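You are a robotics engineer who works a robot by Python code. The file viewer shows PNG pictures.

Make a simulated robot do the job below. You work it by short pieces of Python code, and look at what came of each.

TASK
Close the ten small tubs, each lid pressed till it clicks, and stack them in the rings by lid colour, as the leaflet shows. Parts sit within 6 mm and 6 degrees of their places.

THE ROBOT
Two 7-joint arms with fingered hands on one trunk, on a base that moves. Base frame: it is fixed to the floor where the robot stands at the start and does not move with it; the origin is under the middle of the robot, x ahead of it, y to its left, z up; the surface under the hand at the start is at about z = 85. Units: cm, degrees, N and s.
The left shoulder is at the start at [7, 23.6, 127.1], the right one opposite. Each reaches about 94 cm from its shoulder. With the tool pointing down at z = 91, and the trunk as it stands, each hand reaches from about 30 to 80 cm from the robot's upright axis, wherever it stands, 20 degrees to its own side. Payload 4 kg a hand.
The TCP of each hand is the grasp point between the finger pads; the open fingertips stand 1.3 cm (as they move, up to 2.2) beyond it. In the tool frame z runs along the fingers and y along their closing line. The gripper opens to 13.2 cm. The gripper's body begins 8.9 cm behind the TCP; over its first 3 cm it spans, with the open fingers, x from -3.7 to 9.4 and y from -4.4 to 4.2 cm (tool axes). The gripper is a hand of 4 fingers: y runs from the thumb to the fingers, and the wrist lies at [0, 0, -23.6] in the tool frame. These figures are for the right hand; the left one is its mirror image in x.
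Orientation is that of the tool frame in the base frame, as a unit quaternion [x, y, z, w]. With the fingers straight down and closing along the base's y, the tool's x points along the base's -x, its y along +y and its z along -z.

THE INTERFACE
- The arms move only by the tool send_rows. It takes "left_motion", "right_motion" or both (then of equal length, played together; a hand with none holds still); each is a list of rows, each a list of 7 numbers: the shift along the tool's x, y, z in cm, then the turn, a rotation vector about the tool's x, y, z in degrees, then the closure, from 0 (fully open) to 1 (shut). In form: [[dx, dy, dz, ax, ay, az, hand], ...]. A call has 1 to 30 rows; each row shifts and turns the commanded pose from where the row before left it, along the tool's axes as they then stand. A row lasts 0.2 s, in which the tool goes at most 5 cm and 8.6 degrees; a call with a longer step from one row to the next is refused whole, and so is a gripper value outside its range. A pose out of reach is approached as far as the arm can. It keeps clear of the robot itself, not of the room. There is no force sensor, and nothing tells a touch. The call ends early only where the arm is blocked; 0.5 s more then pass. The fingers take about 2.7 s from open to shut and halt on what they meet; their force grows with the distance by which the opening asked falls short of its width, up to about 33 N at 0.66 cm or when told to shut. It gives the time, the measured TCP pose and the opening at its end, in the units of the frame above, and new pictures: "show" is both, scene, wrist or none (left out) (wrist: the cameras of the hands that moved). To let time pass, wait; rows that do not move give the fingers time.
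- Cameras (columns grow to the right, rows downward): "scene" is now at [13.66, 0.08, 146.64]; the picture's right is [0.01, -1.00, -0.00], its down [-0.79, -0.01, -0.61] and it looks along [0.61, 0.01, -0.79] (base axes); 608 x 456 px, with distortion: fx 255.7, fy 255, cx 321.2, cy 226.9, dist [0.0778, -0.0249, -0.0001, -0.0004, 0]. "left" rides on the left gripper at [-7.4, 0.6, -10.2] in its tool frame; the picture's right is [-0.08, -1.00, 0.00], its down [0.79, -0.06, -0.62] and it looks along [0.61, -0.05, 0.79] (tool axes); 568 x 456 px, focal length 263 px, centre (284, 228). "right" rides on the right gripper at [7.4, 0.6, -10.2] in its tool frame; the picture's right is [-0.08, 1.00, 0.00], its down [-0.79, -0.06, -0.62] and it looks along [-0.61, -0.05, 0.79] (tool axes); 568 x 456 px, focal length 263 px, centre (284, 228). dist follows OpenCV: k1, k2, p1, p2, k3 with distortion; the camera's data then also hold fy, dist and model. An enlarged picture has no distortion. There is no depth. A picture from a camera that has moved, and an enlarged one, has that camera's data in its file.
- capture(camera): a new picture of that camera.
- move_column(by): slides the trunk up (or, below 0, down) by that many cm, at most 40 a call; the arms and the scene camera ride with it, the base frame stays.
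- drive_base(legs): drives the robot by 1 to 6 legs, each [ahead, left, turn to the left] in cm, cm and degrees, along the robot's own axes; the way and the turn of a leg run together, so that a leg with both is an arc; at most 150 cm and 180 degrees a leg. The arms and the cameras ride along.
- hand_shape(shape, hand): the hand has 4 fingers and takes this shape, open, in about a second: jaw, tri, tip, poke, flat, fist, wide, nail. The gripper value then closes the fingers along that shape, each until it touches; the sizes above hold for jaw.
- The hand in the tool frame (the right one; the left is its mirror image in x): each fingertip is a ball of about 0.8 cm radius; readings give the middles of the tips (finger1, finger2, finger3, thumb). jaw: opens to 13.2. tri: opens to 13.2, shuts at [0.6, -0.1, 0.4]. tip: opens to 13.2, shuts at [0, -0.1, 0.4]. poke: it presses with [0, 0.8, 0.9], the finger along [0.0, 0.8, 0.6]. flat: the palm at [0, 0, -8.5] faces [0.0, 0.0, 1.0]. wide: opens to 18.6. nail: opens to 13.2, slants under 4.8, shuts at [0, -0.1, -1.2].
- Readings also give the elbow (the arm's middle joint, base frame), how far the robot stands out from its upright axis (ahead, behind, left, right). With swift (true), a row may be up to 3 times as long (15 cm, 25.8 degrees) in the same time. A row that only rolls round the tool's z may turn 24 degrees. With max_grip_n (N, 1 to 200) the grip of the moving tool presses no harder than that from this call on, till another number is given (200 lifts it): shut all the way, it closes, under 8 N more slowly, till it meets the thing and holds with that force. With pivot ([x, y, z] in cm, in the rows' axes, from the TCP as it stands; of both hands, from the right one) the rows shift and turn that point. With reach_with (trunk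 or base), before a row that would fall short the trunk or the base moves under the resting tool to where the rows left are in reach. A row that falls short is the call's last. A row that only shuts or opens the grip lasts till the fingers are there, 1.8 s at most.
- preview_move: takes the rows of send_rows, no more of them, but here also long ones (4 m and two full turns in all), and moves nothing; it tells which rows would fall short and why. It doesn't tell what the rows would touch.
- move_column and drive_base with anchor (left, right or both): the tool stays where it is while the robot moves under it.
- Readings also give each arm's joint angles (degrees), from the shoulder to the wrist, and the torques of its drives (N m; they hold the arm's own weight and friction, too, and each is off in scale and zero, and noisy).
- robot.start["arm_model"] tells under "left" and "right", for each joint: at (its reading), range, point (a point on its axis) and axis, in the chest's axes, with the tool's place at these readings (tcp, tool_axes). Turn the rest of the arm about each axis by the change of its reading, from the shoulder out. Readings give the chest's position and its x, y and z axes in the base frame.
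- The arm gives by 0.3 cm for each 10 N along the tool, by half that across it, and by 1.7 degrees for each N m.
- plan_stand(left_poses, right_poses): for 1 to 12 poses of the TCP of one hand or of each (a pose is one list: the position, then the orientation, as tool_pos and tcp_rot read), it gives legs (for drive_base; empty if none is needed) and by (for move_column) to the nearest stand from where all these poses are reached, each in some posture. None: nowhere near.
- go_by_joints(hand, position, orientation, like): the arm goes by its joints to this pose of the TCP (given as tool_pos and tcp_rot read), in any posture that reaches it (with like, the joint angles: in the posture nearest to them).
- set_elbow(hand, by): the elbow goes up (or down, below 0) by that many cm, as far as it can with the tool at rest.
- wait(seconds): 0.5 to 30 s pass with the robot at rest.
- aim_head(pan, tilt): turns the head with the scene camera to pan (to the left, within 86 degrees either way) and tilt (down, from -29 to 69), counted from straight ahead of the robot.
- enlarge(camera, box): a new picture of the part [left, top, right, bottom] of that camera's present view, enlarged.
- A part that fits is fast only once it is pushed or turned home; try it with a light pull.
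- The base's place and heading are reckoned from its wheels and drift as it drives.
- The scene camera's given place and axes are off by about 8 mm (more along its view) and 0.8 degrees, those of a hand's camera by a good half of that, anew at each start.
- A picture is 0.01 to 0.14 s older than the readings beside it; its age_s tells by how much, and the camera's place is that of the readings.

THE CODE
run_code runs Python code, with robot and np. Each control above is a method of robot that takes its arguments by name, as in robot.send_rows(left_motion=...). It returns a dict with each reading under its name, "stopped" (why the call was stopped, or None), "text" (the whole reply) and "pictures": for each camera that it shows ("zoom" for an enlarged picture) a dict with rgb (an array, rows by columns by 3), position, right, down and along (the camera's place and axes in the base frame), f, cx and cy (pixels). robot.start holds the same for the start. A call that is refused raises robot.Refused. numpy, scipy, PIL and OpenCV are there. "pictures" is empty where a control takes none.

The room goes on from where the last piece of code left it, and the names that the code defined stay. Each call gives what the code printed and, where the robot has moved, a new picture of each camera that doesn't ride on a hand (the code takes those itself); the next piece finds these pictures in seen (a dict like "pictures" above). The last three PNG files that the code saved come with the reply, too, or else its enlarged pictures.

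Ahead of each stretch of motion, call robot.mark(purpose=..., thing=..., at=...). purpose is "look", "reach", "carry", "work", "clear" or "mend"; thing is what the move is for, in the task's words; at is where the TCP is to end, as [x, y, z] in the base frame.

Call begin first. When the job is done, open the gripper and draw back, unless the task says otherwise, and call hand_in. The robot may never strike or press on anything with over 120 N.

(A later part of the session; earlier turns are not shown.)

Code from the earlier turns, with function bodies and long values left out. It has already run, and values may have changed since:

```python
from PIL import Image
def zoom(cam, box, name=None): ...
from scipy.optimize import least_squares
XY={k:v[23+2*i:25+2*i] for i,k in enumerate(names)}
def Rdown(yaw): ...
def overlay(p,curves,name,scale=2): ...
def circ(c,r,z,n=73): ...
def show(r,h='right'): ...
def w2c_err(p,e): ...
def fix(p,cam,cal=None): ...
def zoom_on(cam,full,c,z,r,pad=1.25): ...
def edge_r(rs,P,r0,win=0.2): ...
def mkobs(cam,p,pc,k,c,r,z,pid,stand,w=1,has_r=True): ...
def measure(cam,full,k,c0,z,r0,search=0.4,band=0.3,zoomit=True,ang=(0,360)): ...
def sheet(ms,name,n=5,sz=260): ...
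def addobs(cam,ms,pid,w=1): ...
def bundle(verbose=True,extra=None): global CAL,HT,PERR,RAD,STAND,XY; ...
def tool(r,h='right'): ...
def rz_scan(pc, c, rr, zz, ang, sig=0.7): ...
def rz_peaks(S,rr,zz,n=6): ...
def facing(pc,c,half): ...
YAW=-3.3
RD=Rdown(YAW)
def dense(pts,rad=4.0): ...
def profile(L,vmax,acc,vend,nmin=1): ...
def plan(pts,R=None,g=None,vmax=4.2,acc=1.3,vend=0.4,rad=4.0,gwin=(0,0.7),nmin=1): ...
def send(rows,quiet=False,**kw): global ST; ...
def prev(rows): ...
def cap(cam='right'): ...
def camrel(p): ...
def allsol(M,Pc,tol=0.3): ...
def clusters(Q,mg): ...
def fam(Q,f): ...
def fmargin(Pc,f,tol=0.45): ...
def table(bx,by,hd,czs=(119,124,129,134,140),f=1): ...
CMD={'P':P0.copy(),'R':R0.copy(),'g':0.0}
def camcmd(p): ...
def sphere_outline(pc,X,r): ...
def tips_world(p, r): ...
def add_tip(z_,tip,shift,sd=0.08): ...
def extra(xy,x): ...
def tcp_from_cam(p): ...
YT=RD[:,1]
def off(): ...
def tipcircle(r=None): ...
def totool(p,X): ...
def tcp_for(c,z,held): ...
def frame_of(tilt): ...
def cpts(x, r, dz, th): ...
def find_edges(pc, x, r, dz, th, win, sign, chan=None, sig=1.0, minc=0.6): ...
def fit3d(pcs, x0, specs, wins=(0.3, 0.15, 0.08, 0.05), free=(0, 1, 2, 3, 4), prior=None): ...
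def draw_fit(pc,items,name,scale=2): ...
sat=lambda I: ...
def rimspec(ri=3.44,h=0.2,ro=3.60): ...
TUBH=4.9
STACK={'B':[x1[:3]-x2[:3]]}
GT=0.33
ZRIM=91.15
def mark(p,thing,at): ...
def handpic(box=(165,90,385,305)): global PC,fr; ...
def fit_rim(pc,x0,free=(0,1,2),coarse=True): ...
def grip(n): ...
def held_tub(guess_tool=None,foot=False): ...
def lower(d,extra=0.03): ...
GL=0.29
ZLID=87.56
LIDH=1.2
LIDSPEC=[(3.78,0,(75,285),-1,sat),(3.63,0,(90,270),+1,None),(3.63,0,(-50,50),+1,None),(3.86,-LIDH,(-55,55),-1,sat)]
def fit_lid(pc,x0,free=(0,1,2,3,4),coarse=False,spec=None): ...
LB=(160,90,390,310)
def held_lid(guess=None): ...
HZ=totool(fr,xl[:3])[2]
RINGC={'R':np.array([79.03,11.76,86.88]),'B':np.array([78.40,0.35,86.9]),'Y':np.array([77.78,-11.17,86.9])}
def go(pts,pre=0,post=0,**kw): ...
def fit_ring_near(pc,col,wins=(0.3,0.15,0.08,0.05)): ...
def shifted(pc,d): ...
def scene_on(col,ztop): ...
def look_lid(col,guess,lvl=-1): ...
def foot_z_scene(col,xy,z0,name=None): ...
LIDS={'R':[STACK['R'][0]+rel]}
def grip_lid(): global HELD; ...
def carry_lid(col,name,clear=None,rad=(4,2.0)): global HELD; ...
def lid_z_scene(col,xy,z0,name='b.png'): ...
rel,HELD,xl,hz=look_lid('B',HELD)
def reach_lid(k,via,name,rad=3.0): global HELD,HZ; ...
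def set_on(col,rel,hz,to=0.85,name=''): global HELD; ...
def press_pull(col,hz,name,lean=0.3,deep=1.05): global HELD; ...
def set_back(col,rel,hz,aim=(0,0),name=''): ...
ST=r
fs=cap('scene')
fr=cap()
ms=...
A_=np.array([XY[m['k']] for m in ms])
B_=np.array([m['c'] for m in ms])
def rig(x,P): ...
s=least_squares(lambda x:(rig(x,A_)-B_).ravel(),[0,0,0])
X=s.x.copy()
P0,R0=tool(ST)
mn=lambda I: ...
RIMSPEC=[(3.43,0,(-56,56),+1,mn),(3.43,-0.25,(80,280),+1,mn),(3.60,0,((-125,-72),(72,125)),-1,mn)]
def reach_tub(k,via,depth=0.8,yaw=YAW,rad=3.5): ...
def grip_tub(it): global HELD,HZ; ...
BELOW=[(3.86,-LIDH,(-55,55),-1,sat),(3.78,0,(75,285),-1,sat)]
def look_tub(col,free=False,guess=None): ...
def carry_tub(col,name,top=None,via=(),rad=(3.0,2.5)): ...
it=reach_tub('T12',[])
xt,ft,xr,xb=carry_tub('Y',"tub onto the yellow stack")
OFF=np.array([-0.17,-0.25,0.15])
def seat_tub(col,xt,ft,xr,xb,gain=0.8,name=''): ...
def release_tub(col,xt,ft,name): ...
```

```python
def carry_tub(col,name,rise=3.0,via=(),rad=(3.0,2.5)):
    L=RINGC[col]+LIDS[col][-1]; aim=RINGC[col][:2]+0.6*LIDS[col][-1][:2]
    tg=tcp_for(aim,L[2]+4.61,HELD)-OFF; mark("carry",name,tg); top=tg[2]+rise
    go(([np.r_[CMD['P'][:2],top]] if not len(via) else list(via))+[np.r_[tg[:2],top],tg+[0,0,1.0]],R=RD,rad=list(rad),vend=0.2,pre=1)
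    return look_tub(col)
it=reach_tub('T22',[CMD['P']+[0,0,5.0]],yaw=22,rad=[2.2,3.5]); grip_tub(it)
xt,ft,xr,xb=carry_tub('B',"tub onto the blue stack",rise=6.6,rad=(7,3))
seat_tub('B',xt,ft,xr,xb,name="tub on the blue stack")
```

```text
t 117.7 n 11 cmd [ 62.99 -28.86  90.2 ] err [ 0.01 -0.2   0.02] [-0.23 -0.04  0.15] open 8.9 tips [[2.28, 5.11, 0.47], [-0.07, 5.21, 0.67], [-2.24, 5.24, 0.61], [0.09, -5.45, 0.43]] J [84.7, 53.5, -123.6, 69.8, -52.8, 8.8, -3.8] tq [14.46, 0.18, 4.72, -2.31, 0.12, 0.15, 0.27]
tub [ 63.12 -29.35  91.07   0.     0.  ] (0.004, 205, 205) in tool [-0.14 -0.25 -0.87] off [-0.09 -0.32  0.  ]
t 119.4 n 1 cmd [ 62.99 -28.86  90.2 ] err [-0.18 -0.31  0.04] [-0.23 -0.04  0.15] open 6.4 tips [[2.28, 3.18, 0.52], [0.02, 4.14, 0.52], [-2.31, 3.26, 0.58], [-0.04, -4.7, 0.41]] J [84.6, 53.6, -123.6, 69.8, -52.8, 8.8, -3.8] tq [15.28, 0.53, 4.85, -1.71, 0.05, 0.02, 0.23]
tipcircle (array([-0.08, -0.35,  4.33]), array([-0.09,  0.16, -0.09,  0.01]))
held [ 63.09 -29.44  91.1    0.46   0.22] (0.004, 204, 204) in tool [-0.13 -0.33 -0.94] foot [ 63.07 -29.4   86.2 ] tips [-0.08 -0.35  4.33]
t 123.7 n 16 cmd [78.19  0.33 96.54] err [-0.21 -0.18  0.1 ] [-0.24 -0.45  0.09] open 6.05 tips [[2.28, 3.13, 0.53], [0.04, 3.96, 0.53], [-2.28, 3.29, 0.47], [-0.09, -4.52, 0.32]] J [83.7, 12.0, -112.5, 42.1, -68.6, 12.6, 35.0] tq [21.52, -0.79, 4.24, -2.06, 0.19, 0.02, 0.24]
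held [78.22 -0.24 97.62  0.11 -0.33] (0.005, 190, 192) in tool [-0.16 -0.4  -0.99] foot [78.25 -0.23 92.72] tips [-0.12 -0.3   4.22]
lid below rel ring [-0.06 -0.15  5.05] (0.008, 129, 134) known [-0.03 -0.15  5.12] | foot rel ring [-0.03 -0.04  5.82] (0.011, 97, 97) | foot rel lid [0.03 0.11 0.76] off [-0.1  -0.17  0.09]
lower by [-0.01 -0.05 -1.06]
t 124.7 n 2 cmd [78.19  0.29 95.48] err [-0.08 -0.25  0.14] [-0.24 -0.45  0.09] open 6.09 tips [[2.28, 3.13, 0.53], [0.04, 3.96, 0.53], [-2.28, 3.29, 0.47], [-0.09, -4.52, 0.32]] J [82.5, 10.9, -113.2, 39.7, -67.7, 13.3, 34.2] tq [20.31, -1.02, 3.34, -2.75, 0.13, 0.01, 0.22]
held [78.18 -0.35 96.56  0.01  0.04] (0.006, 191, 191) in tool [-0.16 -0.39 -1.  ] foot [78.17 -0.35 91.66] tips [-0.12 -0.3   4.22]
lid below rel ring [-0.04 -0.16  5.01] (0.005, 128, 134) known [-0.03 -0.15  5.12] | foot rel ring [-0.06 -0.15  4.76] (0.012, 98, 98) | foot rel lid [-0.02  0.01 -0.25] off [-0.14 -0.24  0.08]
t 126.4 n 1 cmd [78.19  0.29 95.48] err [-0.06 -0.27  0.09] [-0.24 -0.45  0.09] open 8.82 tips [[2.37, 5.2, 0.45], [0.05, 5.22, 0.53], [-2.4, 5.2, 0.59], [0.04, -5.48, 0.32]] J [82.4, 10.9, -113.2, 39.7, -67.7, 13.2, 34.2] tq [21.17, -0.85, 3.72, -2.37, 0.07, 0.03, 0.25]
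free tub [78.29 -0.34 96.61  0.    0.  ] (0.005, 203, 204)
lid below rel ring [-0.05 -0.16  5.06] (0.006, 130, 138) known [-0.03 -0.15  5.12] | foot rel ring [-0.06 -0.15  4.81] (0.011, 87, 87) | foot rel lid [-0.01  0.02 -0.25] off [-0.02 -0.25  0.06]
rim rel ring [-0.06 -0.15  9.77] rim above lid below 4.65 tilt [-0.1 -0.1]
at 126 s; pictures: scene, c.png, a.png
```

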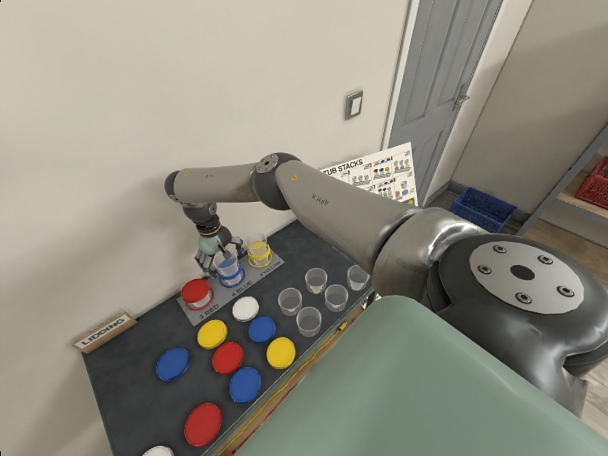

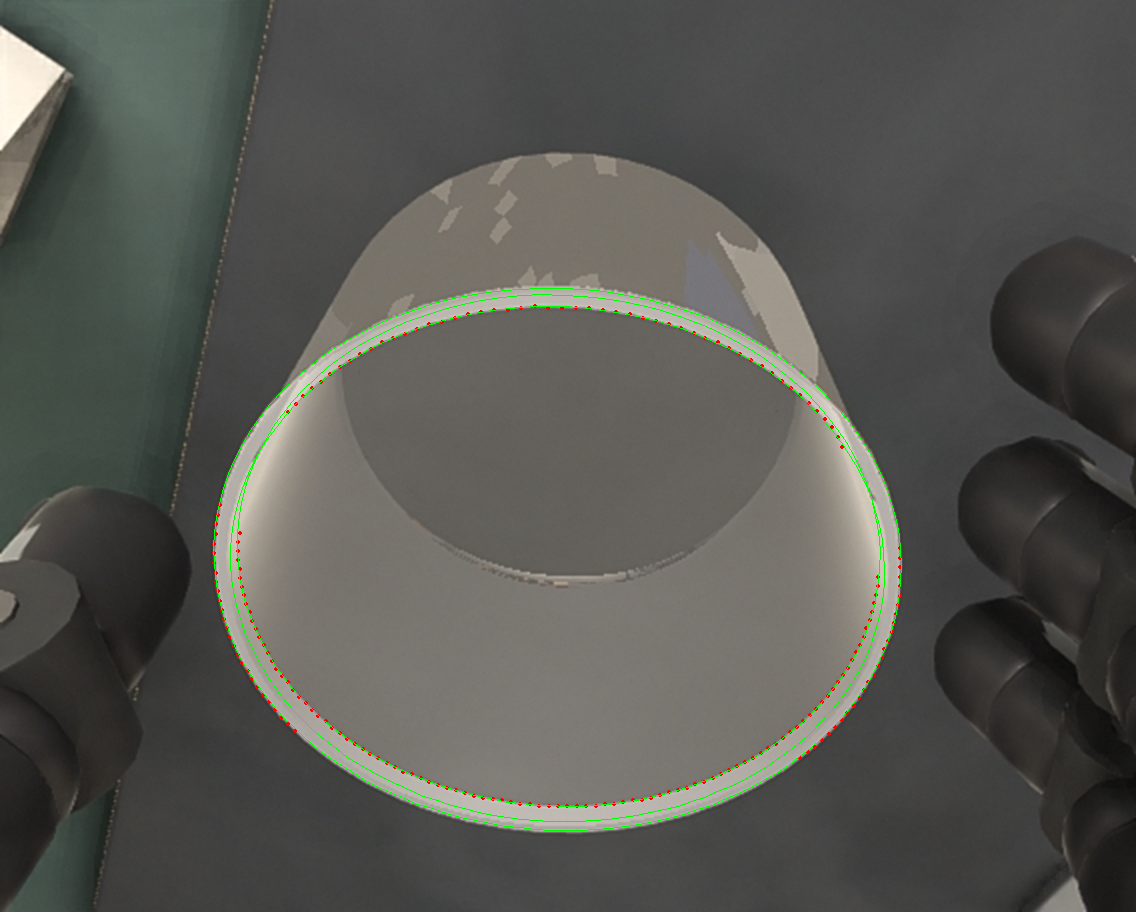

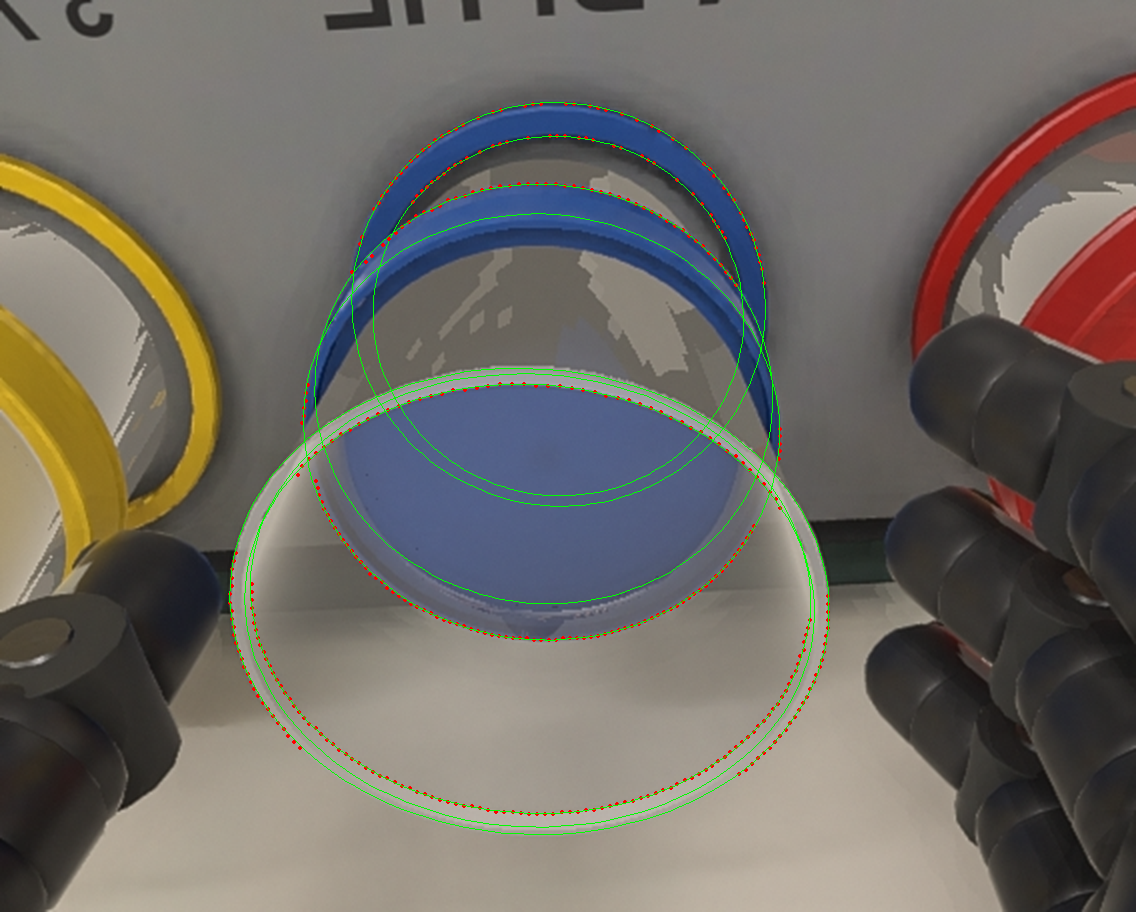

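```python
OFF=np.array([-0.12,-0.25,0.1])
it=reach_tub('T10',[CMD['P']+[0,0,5.0]],rad=[2.2,3.5]); grip_tub(it)
xt,ft,xr,xb=carry_tub('R',"tub onto the red stack",rise=4.2,rad=(3.5,2.5))
seat_tub('R',xt,ft,xr,xb,name="tub on the red stack")
```

```text
t 129.8 n 12 cmd [55.41 -6.38 90.25] err [-0.35  0.04 -0.08] [0.   0.   0.21] open 8.82 tips [[2.37, 5.2, 0.45], [0.05, 5.22, 0.53], [-2.4, 5.2, 0.59], [0.05, -5.42, 0.25]] J [78.0, 48.2, -112.1, 103.1, -60.9, -14.8, 53.8] tq [14.37, 0.37, 5.74, 1.05, -0.01, 0.14, 0.28]
tub [55.42 -6.59 91.04  0.    0.  ] (0.004, 205, 205) in tool [-0.26 -0.3  -0.97] off [-0.23  0.1  -0.19]
t 131.5 n 1 cmd [55.41 -6.38 90.25] err [-0.36  0.04 -0.07] [0.   0.   0.21] open 6.31 tips [[2.24, 3.06, 0.48], [-0.06, 3.96, 0.47], [-2.31, 3.35, 0.56], [-0.04, -4.71, 0.42]] J [78.0, 48.2, -112.2, 103.1, -60.9, -14.8, 53.9] tq [14.01, 0.52, 5.65, 1.33, 0.12, 0.06, 0.25]
tipcircle (array([-0.27, -0.4 ,  4.31]), array([-0.03,  0.06, -0.03,  0.01]))
held [55.36 -6.64 91.06  0.63 -0.14] (0.003, 203, 204) in tool [-0.21 -0.35 -1.  ] foot [55.37 -6.58 86.16] tips [-0.27 -0.4   4.31]
t 135.0 n 14 cmd [78.81 11.77 96.49] err [-0.02  0.14  0.29] [0.   0.11 0.21] open 6.03 tips [[2.24, 2.85, 0.55], [-0.03, 3.8, 0.44], [-2.37, 3.23, 0.5], [0.01, -4.39, 0.35]] J [82.6, -8.1, -123.8, 24.7, -67.6, 25.6, 41.3] tq [21.23, -1.11, 2.6, -3.6, 0.04, -0.06, 0.26]
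held [79.04 11.61 97.67  0.6  -0.35] (0.006, 189, 192) in tool [-0.2  -0.44 -1.  ] foot [79.07 11.66 92.77] tips [-0.34 -0.31  4.09]
lid below rel ring [-0.03 -0.13  5.21] (0.009, 139, 140) known [ 0.02 -0.13  5.09] | foot rel ring [-0.11  0.16  5.89] (0.009, 110, 110) | foot rel lid [-0.08  0.29  0.69] off [0.05 0.29 0.19]
lower by [ 0.07 -0.19 -0.99]
t 135.8 n 2 cmd [78.88 11.57 95.5 ] err [-0.09  0.17  0.22] [-0.11  0.    0.21] open 6.03 tips [[2.24, 2.85, 0.55], [-0.03, 3.8, 0.44], [-2.37, 3.23, 0.5], [0.01, -4.39, 0.35]] J [81.1, -9.8, -128.0, 21.2, -65.7, 29.3, 41.7] tq [19.81, -1.19, 1.99, -3.83, 0.08, -0.04, 0.23]
held [79.07 11.22 96.69  0.32 -0.16] (0.006, 186, 190) in tool [-0.21 -0.44 -1.01] foot [79.08 11.25 91.79] tips [-0.34 -0.31  4.09]
lid below rel ring [-0.02 -0.13  5.19] (0.006, 139, 147) known [ 0.02 -0.13  5.09] | foot rel ring [ 0.05 -0.06  4.91] (0.006, 105, 105) | foot rel lid [ 0.07  0.06 -0.28] off [0.01 0.1  0.18]
t 137.8 n 1 cmd [78.88 11.57 95.5 ] err [ 0.06 -0.    0.04] [0.   0.   0.21] open 8.89 tips [[2.27, 5.3, 0.55], [-0.01, 5.23, 0.63], [-2.38, 5.15, 0.59], [0.01, -5.4, 0.4]] J [81.1, -9.8, -127.9, 21.3, -65.7, 29.2, 41.7] tq [20.87, -2.09, 1.96, -4.44, 0.09, 0.07, 0.24]
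free tub [79.07 11.16 96.67  0.    0.  ] (0.006, 204, 204)
lid below rel ring [-0.02 -0.13  5.18] (0.005, 140, 147) known [ 0.02 -0.13  5.09] | foot rel ring [ 0.02 -0.12  4.89] (0.006, 100, 100) | foot rel lid [ 0.04  0.   -0.29] off [0.01 0.01 0.1 ]
rim rel ring [ 0.02 -0.12  9.7 ] rim above lid below 4.61 tilt [-0.2 -0.1]
at 138 s; pictures: scene, c.png, a.png
```

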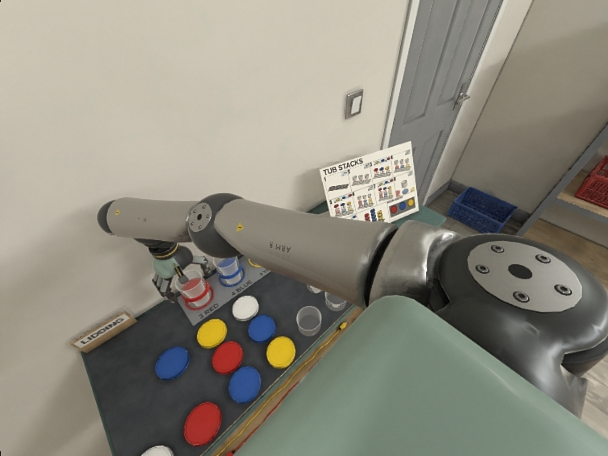

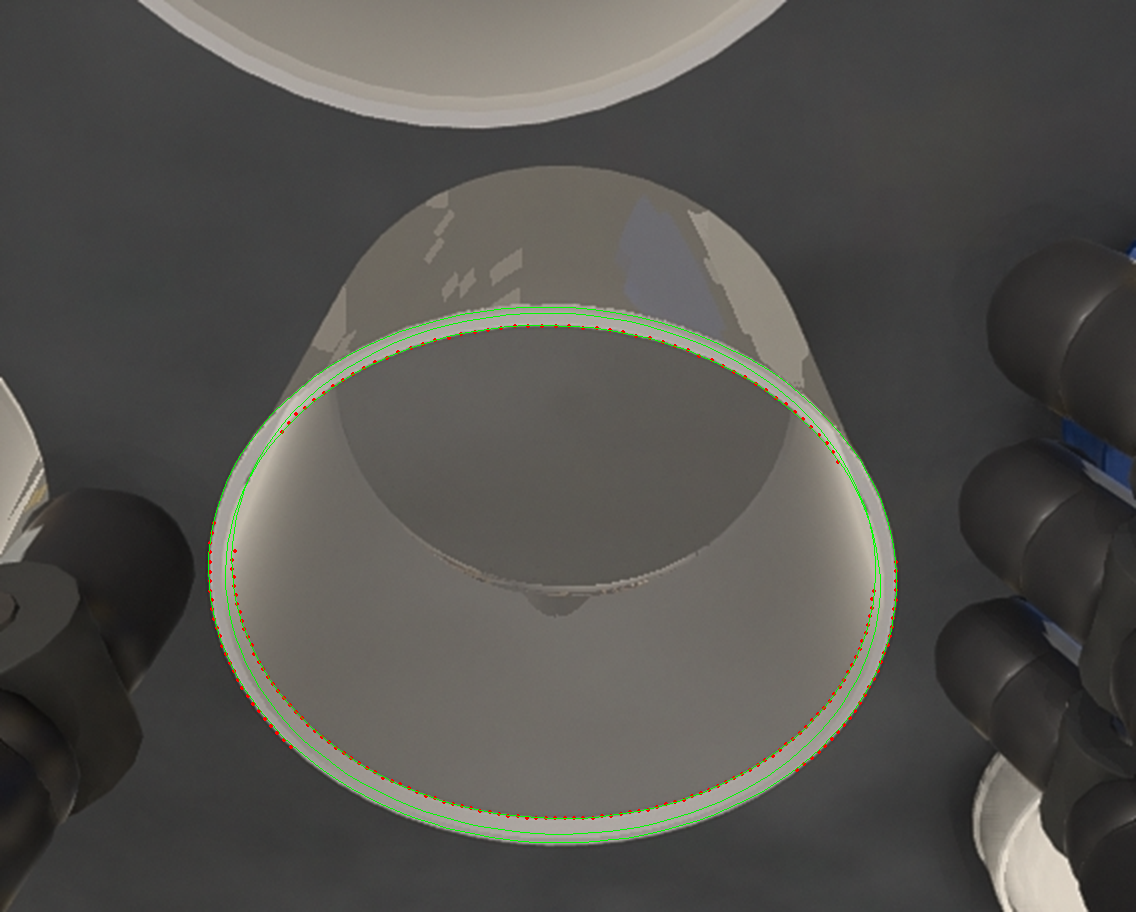

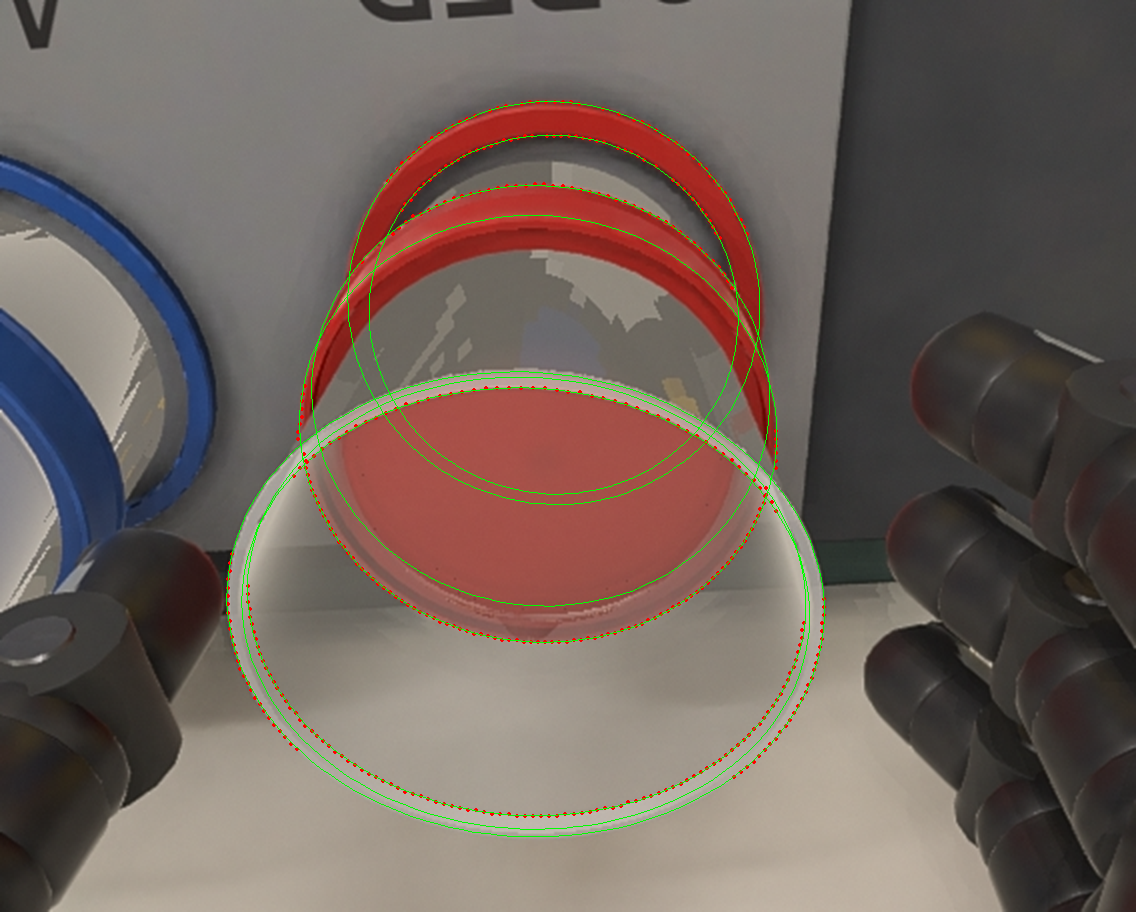

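```python
for k in XY: XY[k]=XY[k]+[0.15,0.03]
RINGC['R'][:2]=[79.08,11.32]; RINGC['B'][:2]=[78.3,-0.19]; RINGC['Y'][:2]=[77.6,-11.66]
RIMCMD={'R':np.array([79.06,11.15,96.57]),'B':np.array([78.31,-0.09,96.53]),'Y':np.array([77.68,-11.58,96.55])}
def foot_z_scene(col,xy,z0,name=None):
    ps,ring,sh,q=scene_on(col,z0+5); up=len(STACK[col])>1
    x,E,q2=fit3d(ps,np.r_[xy,z0,0,0],[(3.38,0,(-45,45),+1,sat) if up else (3.38,0,(-45,45),-1,None)],free=(2,),wins=(0.3,0.15,0.08))
    if name: draw_fit(ps,[(x,E)],name)
    return x[2],q2
def reach_lid(k,via,name,rad=3.0):
    global HZ,HELD
    tg=np.r_[XY[k],ZLID+0.03]+0.25*YT-[-0.17,0.03,0.03]; mark("reach",name,tg)
    go(list(via)+[tg+[0,0,4.5],tg],g=GL,rad=rad,gwin=(0.3,0.6),vend=0.2)
    pc=handpic(LB); x,E,q=fit_lid(pc,np.r_[XY[k],ZLID,0,0],coarse=True); it=totool(fr,x[:3]); draw_fit(pc,[(x,E)],'c.png')
    print('lid on mat',x.round(2),q,'in tool',it.round(2),'off',off().round(2)); HZ=it[2]
    assert abs(it[0])<0.45 and abs(it[1]+0.2)<0.55 and -0.25<it[2]<0.5,'not centred'
    if it[2]>0.17:
        send(plan([CMD['P']-[0,0,it[2]-0.05]],vmax=0.3)); HZ=0.05
def carry_lid(col,name,rise=2.6,rad=(4,2.0),via=None):
    global HELD
    rim=RIMCMD[col]
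    tg=tcp_for(rim[:2],rim[2]+LIDH,HELD+[-0.03,0.0,0.05]); mark("carry",name,tg); top=tg[2]+rise
    go((via or [np.r_[CMD['P'][:2],top]])+[np.r_[tg[:2],top],tg+[0,0,0.8]],rad=list(rad),vend=0.2,pre=2)
    rel,HELD,xl,hz=look_lid(col,HELD); return rel,xl,hz
reach_lid('R2',[CMD['P']+[0,0,4.6]],"red lid",rad=[2.0,4.0]); grip_lid()
rel,xl,hz=carry_lid('R',"red lid to the red stack",rad=(8,2.0))
```

```text
t 141.0 n 11 cmd [56.92 15.33 87.56] err [-0.31 -0.26 -0.13] [0.   0.   0.21] open 9.36 tips [[2.31, 5.51, 0.56], [0.02, 5.46, 0.56], [-2.28, 5.51, 0.62], [0.0, -5.63, 0.45]] J [72.2, 15.9, -108.1, 87.7, -66.1, -16.4, 72.2] tq [16.03, -1.15, 6.0, 1.79, 0.04, -0.07, 0.25]
lid on mat [56.58 15.14 87.68 -0.11  0.23] (0.011, 276, 289) in tool [ 0.21  0.15 -0.04] off [-0.14 -0.35  0.08]
t 142.7 n 1 cmd [56.92 15.33 87.56] err [-0.32 -0.25 -0.13] [0.   0.   0.21] open 7.17 tips [[2.31, 3.8, 0.59], [-0.01, 4.75, 0.5], [-2.24, 3.76, 0.52], [-0.09, -5.1, 0.39]] J [72.2, 15.9, -108.1, 87.7, -66.1, -16.4, 72.2] tq [16.37, -1.68, 5.87, 1.52, 0.1, 0.08, 0.21]
tipcircle (array([ 0.07, -0.29,  4.8 ]), array([-0.13,  0.25, -0.13,  0.02]))
held lid [56.57 14.7  87.65 -0.2   0.14] (0.009, 269, 291) in tool [ 0.18 -0.3  -0.01] tips [ 0.07 -0.29  4.8 ]
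t 146.8 n 14 cmd [79.23 11.44 98.61] err [-0.28 -0.17  0.06] [0.   0.   0.21] open 6.99 tips [[2.32, 3.75, 0.52], [-0.02, 4.5, 0.55], [-2.35, 3.72, 0.5], [-0.06, -4.78, 0.51]] J [85.1, -5.8, -122.8, 28.9, -68.3, 25.0, 42.2] tq [21.25, -2.02, 2.53, -3.97, 0.11, 0.19, 0.25]
hand: lid-rim [-0.22 -0.13  1.88] tilt [ 0.2 -1. ] in tool [ 0.19 -0.24  0.06] (0.008, 173, 178) (0.009, 98, 98) off [-0.15 -0.15 -0.08]
scene: lid top above rim (all, near, far) [2.01 1.99 2.04] ((0.021, 78, 109), array([0.2 , 0.16, 0.  ]))
at 147 s; pictures: scene, c.png, a.png, b.png
```

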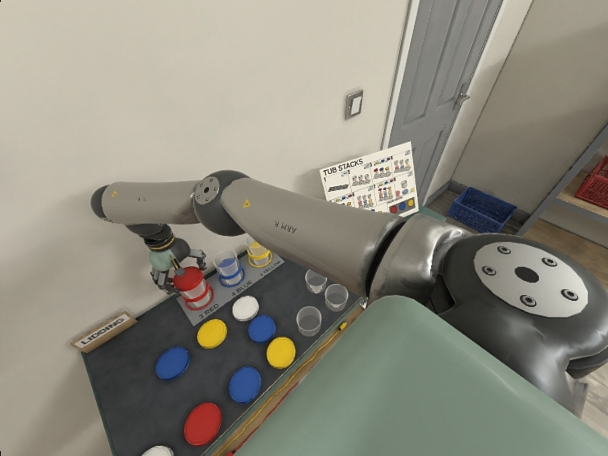

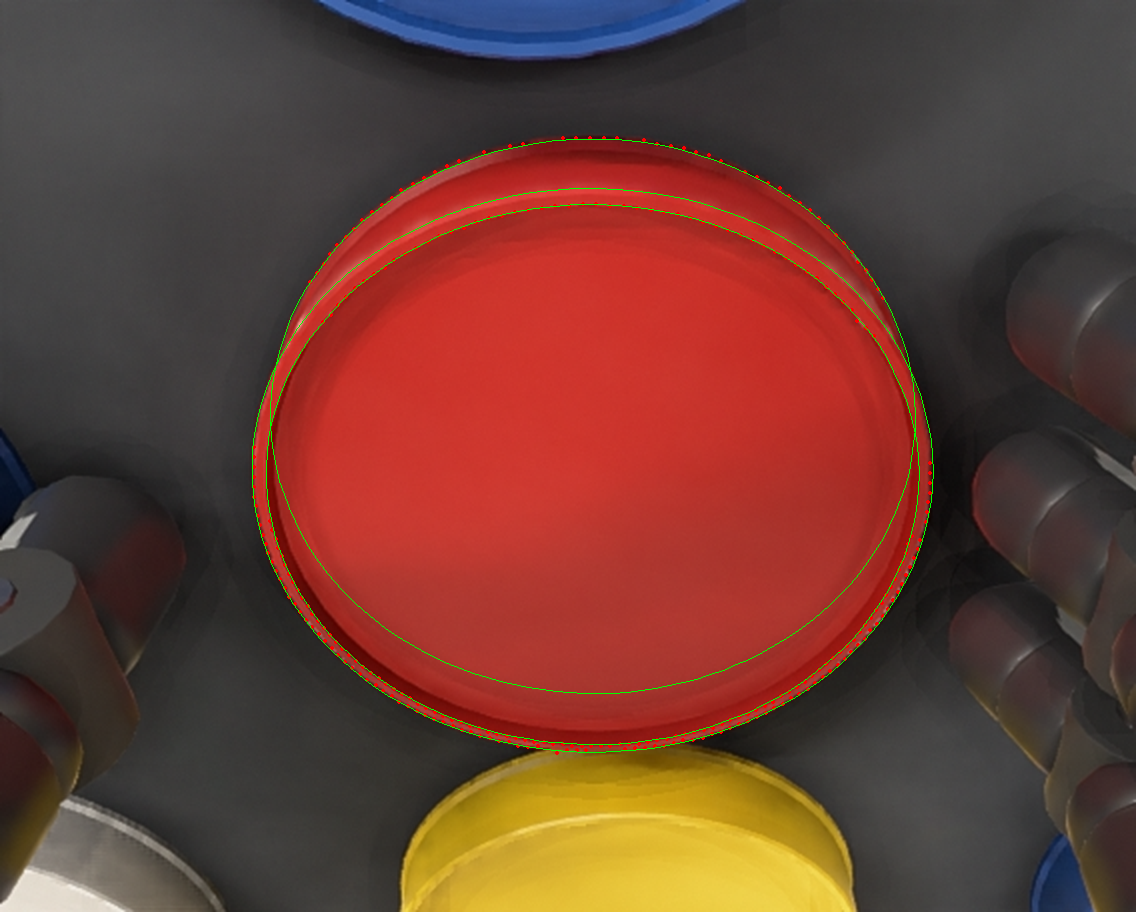

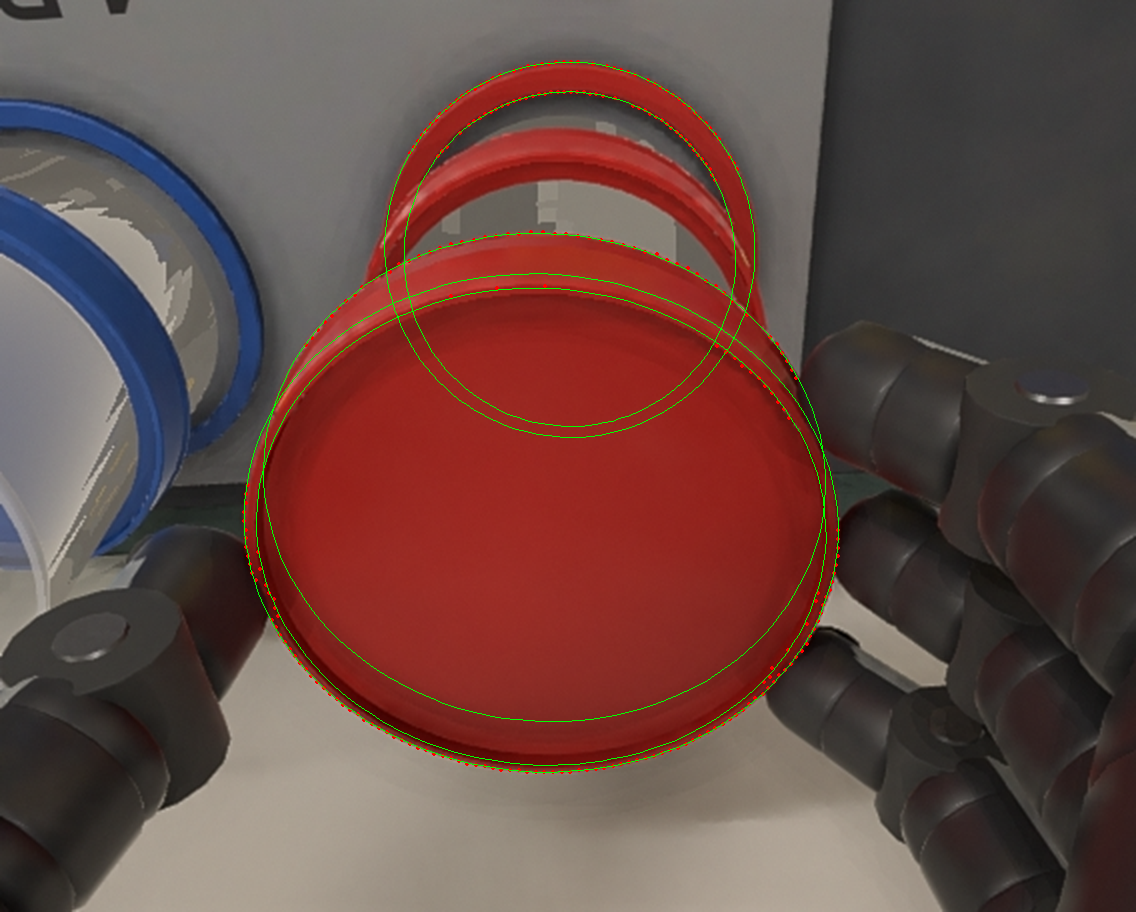

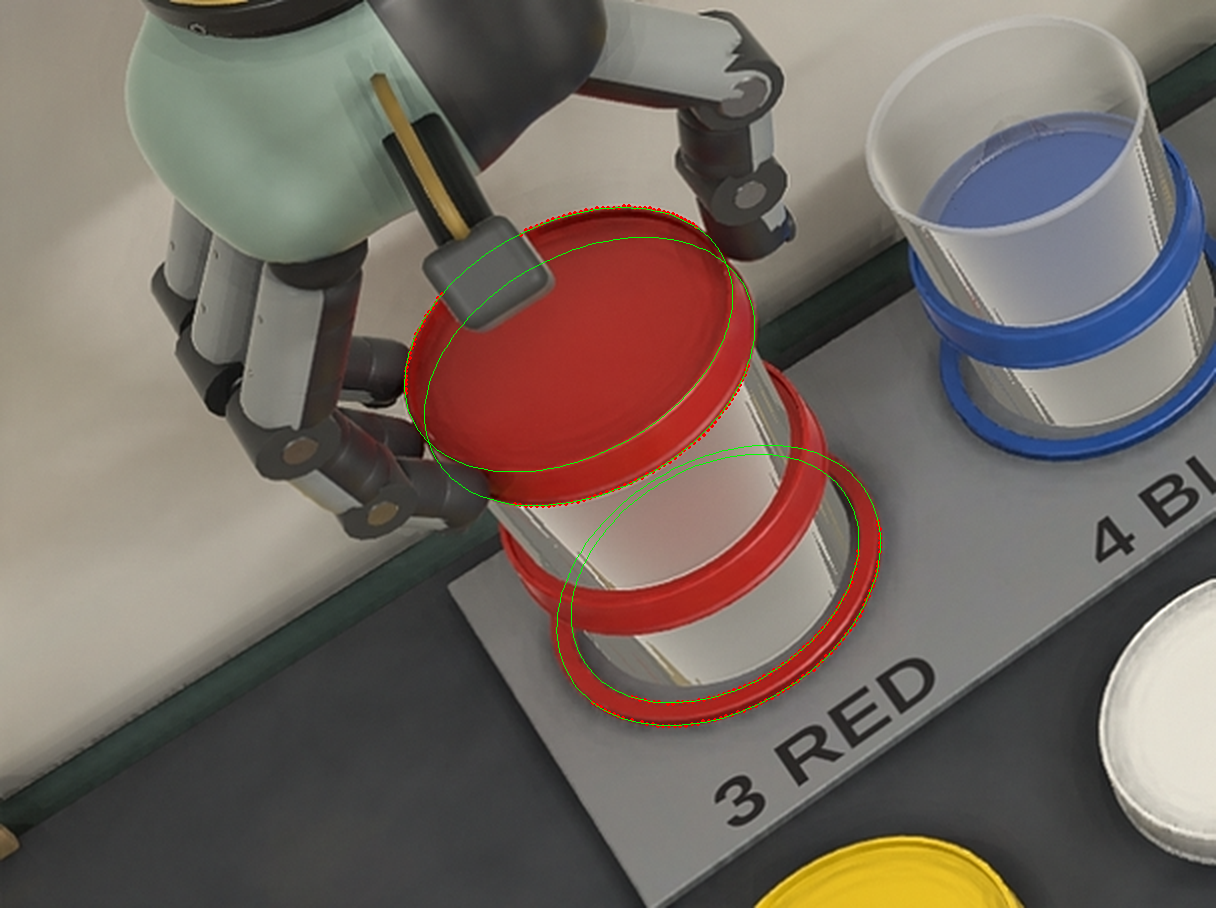

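```python
def press_pull(col,hz,PS,name,deep=1.05):
    global HELD
    rim=RINGC[col]+STACK[col][-1]
    mark("work","press the "+name+" till it clicks",PS-[0,0,deep])
    send([[0,0,0,0,0,0,1.0]]+plan([PS-[0,0,deep]],vmax=0.3,vend=0.15),max_grip_n=18)
    rel,HELD,xl,hz=look_lid(col,HELD); f0=foot_z_scene(col,rim[:2]+rel[:2],rim[2]-4.73); print('foot pressed',round(f0[0]-rim[2],2),f0[1])
    assert np.abs(xl[3:]).max()<2 and hz<0.7 and ST['right_opening']>6.3,'check the lid'
    h0=hz
    mark("work","light pull on the "+name,PS+[0,0,0.6])
    send(plan([PS+[0,0,0.6]],vmax=0.6,vend=0.2))
    rel,HELD,xl,hz=look_lid(col,HELD); f1=foot_z_scene(col,rim[:2]+rel[:2],f0[0]+hz-h0,'c.png')
    print('lid rose',round(hz-h0,2),'foot rose',round(f1[0]-f0[0],2),f1[1])
    return rel,hz,(hz-h0>0.3 and abs(f1[0]-f0[0]-(hz-h0))<0.17 and f1[1][1]>20)
def close_lid(col,rel,xl,hz,name):
    assert np.linalg.norm(rel[:2])<0.45 and np.abs(xl[3:]).max()<3 and 1.6<hz<2.4
    rel,xl,hz=set_on(col,rel,hz,to=0.28,name=name+" onto the tub")
    assert hz<0.8 and np.abs(xl[3:]).max()<2 and np.linalg.norm(rel[:2])<0.25 and HELD[2]<0.2,'not on'
    return press_pull(col,hz,CMD['P']+[0,0,0.2],name)
rel,hz,ok=close_lid('R',rel,xl,hz,"red lid"); print('fast:',ok)
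```

```text
t 148.0 n 4 cmd [79.36 11.52 96.88] err [-0.14 -0.2   0.46] [ 0.11 -0.23  0.09] open 6.97 tips [[2.32, 3.75, 0.52], [-0.02, 4.34, 0.6], [-2.3, 3.61, 0.4], [-0.06, -4.78, 0.51]] J [83.0, -8.5, -127.0, 23.5, -66.3, 29.1, 41.8] tq [16.53, -1.67, 1.42, -3.25, 0.29, -0.11, 0.22]
hand: lid-rim [-0.03 -0.16  0.81] tilt [-0.1 -3.2] in tool [ 0.2  -0.25 -0.08] (0.01, 110, 114) (0.009, 97, 97) off [-0.06 -0.2   0.43]
scene: lid top above rim (all, near, far) [0.74 0.71 0.85] ((0.047, 21, 69), array([0.22, 0.13, 0.  ]))
Traceback (most recent call last):
  File "code69", line 20, in <module>
    rel,hz,ok=close_lid('R',rel,xl,hz,"red lid"); print('fast:',ok)
              ~~~~~~~~~^^^^^^^^^^^^^^^^^^^^^^^^^
  File "code69", line 18, in close_lid
    assert hz<0.8 and np.abs(xl[3:]).max()<2 and np.linalg.norm(rel[:2])<0.25 and HELD[2]<0.2,'not on'
           ^^^^^^^^^^^^^^^^^^^^^^^^^^^^^^^^^^^^^^^^^^^^^^^^^^^^^^^^^^^^^^^^^^^^^^^^^^^^^^^^^^
AssertionError: not on
at 148 s; pictures: scene, a.png, b.png
```

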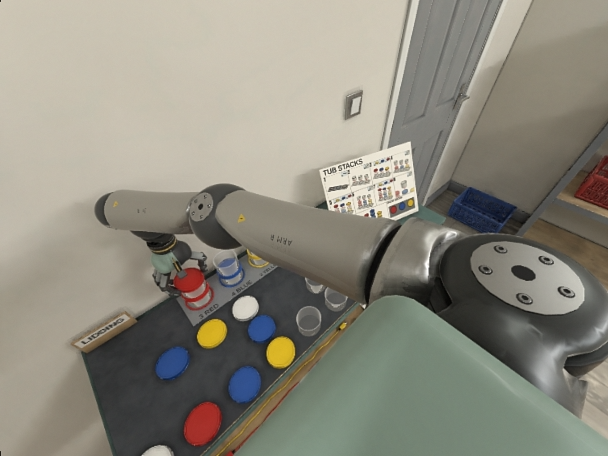

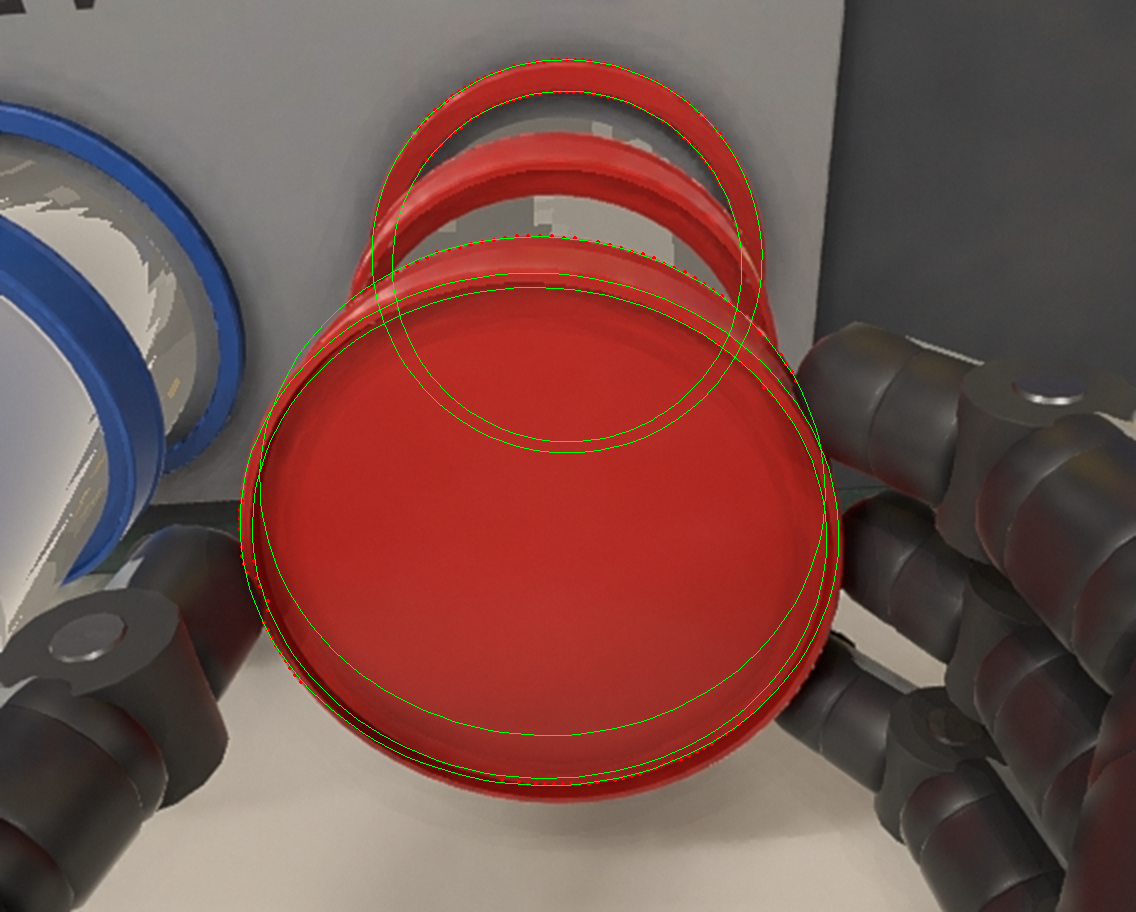

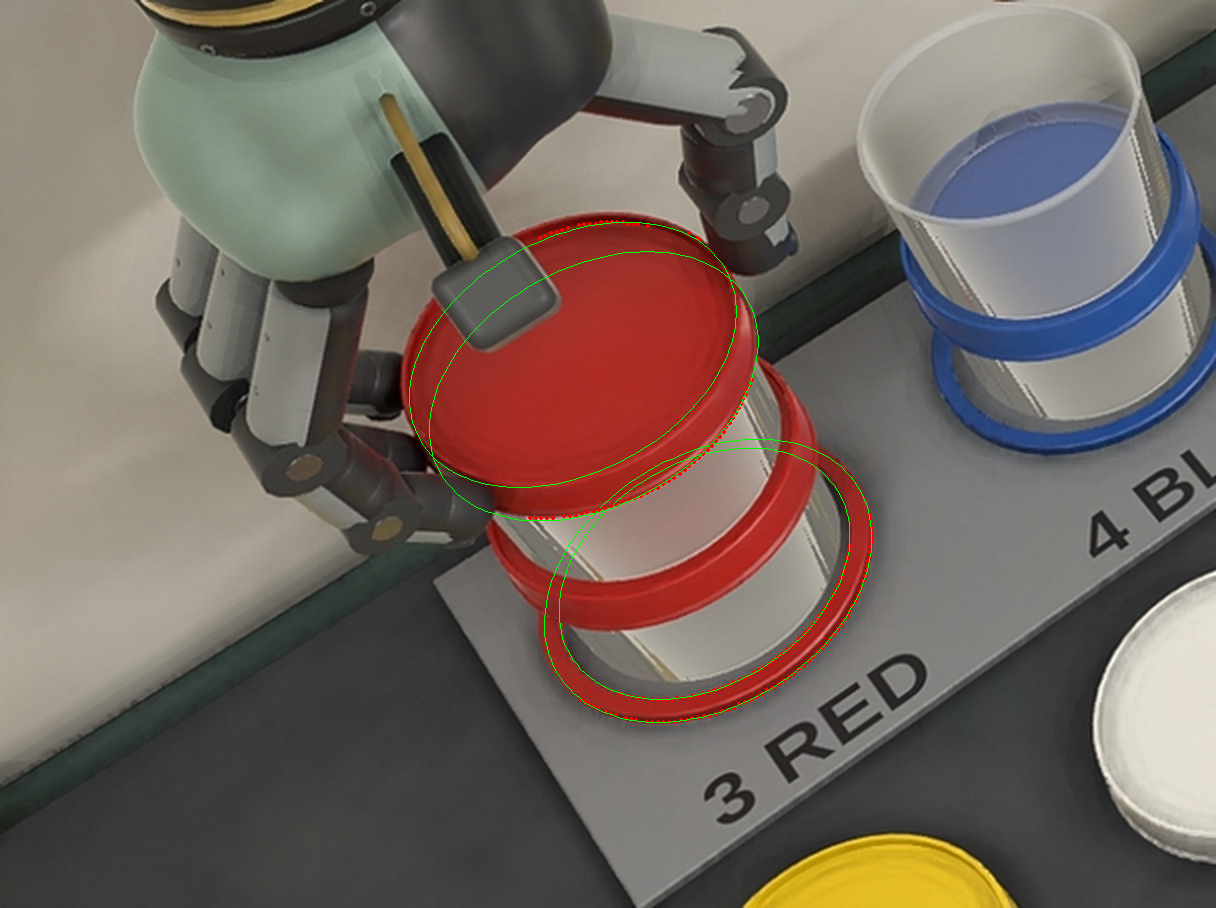

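```python
def lid_multi(pc,x0,txs=(-4,0,4),tys=(-10,-6,-3,0,3),dzs=(-0.2,0.15)):
    best=None
    for tx in txs:
        for ty in tys:
            for dz in dzs:
                x,E,q=fit3d(pc,np.r_[x0[:2],x0[2]+dz,tx,ty],LIDSPEC,wins=(0.2,0.1,0.06))
                if best is None or q[1]>best[2][1]: best=(x,E,q)
    return best
pc=handpic((160,60,400,310)); P,R=tcp_from_cam(fr)
x,E,q=lid_multi(pc,P+R@HELD); xr,Er,q2=fit_ring_near(pc,'R')
print('lid-rim',(x[:3]-xr[:3]-STACK['R'][-1]).round(2),'tilt',x[3:].round(1),q,'in tool',totool(fr,x[:3]).round(2),'skirt centre',(cpts(x,0,-1.3,np.zeros(1))[0]-xr[:3]-STACK['R'][-1]).round(2))
xf,Ef,qf=fit3d(pc,np.r_[xr[:3]+STACK['R'][-1],0,0],[(3.38,-TUBH,(-42,42),+1,sat)],free=(0,1),wins=(0.3,0.15,0.08)); print('foot',(xf[:2]-xr[:2]-STACK['R'][-1][:2]).round(2),qf)
draw_fit(pc,[(x,E),(xf,Ef)],'a.png')
```

```text
lid-rim [-0.11 -0.18  1.01] tilt [ 3.5 -7. ] (0.009, 226, 246) in tool [ 0.28 -0.28 -0.27] skirt centre [ 0.05 -0.1  -0.28]
foot [ 0.23 -0.09] (0.004, 42, 42)
at 148 s; pictures: a.png
```

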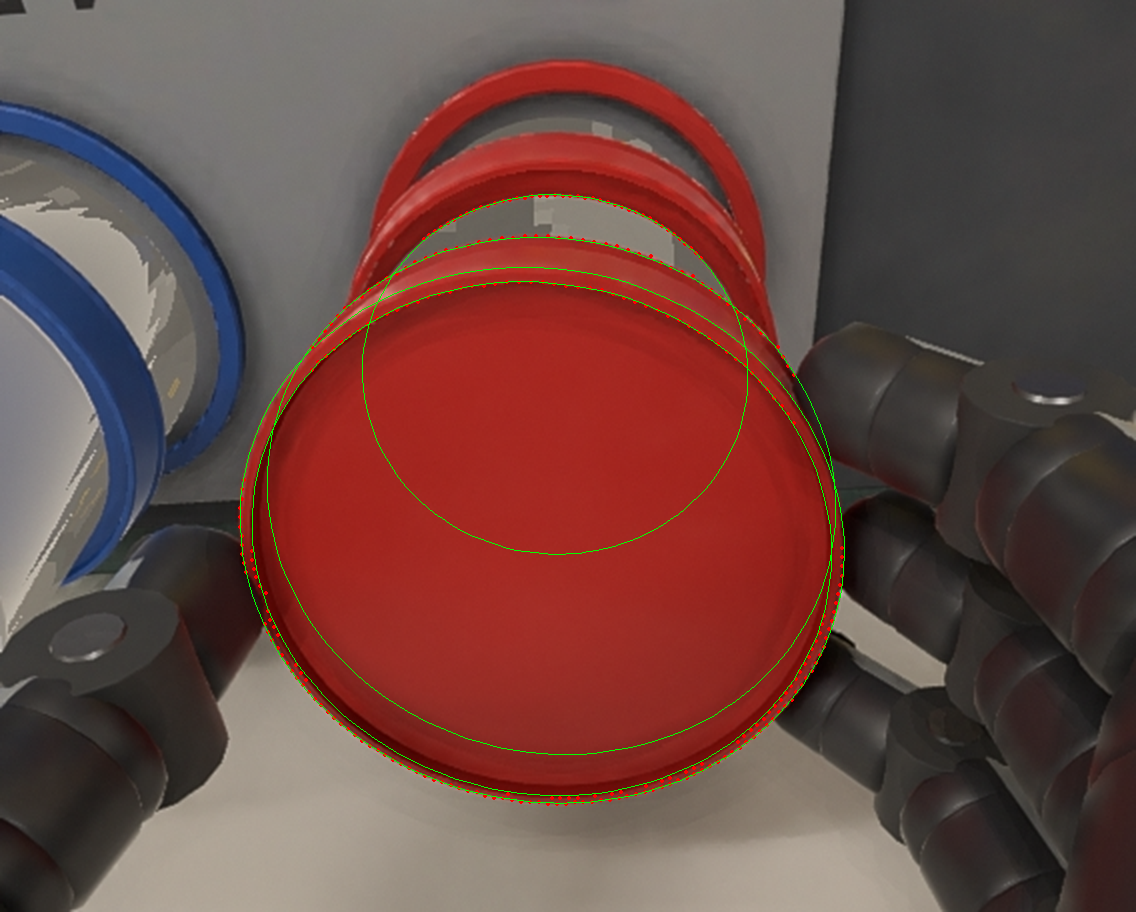

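```python
def look_lid2(col):
    global HELD
    pc=handpic((160,60,400,310)); P,R=tcp_from_cam(fr)
    x,E,q=lid_multi(pc,P+R@HELD); xr,Er,q2=fit_ring_near(pc,col); HELD=totool(fr,x[:3]); rel=x[:3]-xr[:3]-STACK[col][-1]
    print('lid-rim',rel.round(2),'tilt',x[3:].round(1),q,'in tool',HELD.round(2),'skirt centre',(cpts(x,0,-1.3,np.zeros(1))[0]-xr[:3]-STACK[col][-1]).round(2))
    xf,Ef,qf=fit3d(pc,np.r_[xr[:3]+STACK[col][-1],0,0],[(3.38,-TUBH,(-42,42),+1,sat)],free=(0,1),wins=(0.3,0.15,0.08)); print('foot',(xf[:2]-xr[:2]-STACK[col][-1][:2]).round(2),qf)
    draw_fit(pc,[(x,E),(xf,Ef)],'a.png'); return rel,x
P1=CMD['P'].copy(); mark("mend","cocked red lid: unload and centre it",P1+[0.08,0.14,0.65])
send(plan([P1+[0,0,0.5],P1+[0.08,0.14,0.65]],vmax=0.3,vend=0.15,rad=0.1))
rel,xl=look_lid2('R')
ps,*_=scene_on('R',98); Image.fromarray(ps['rgb']).resize((1216,912),Image.LANCZOS).save('b.png')
```

```text
t 149.1 n 3 cmd [79.44 11.66 97.53] err [-0.15 -0.01 -0.01] [0.12 0.11 0.21] open 7.01 tips [[2.32, 3.75, 0.52], [-0.02, 4.34, 0.6], [-2.3, 3.61, 0.4], [-0.06, -4.78, 0.51]] J [83.1, -9.3, -128.2, 22.7, -66.5, 30.3, 42.0] tq [21.14, -1.61, 1.85, -4.71, -0.02, 0.12, 0.26]
lid-rim [0.02 0.05 0.96] tilt [ 3.1 -6.4] (0.01, 227, 247) in tool [ 0.27 -0.26 -0.2 ] skirt centre [ 0.16  0.12 -0.33]
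foot [0.25 0.  ] (0.004, 42, 42)
at 149 s; pictures: scene, a.png, b.png
```

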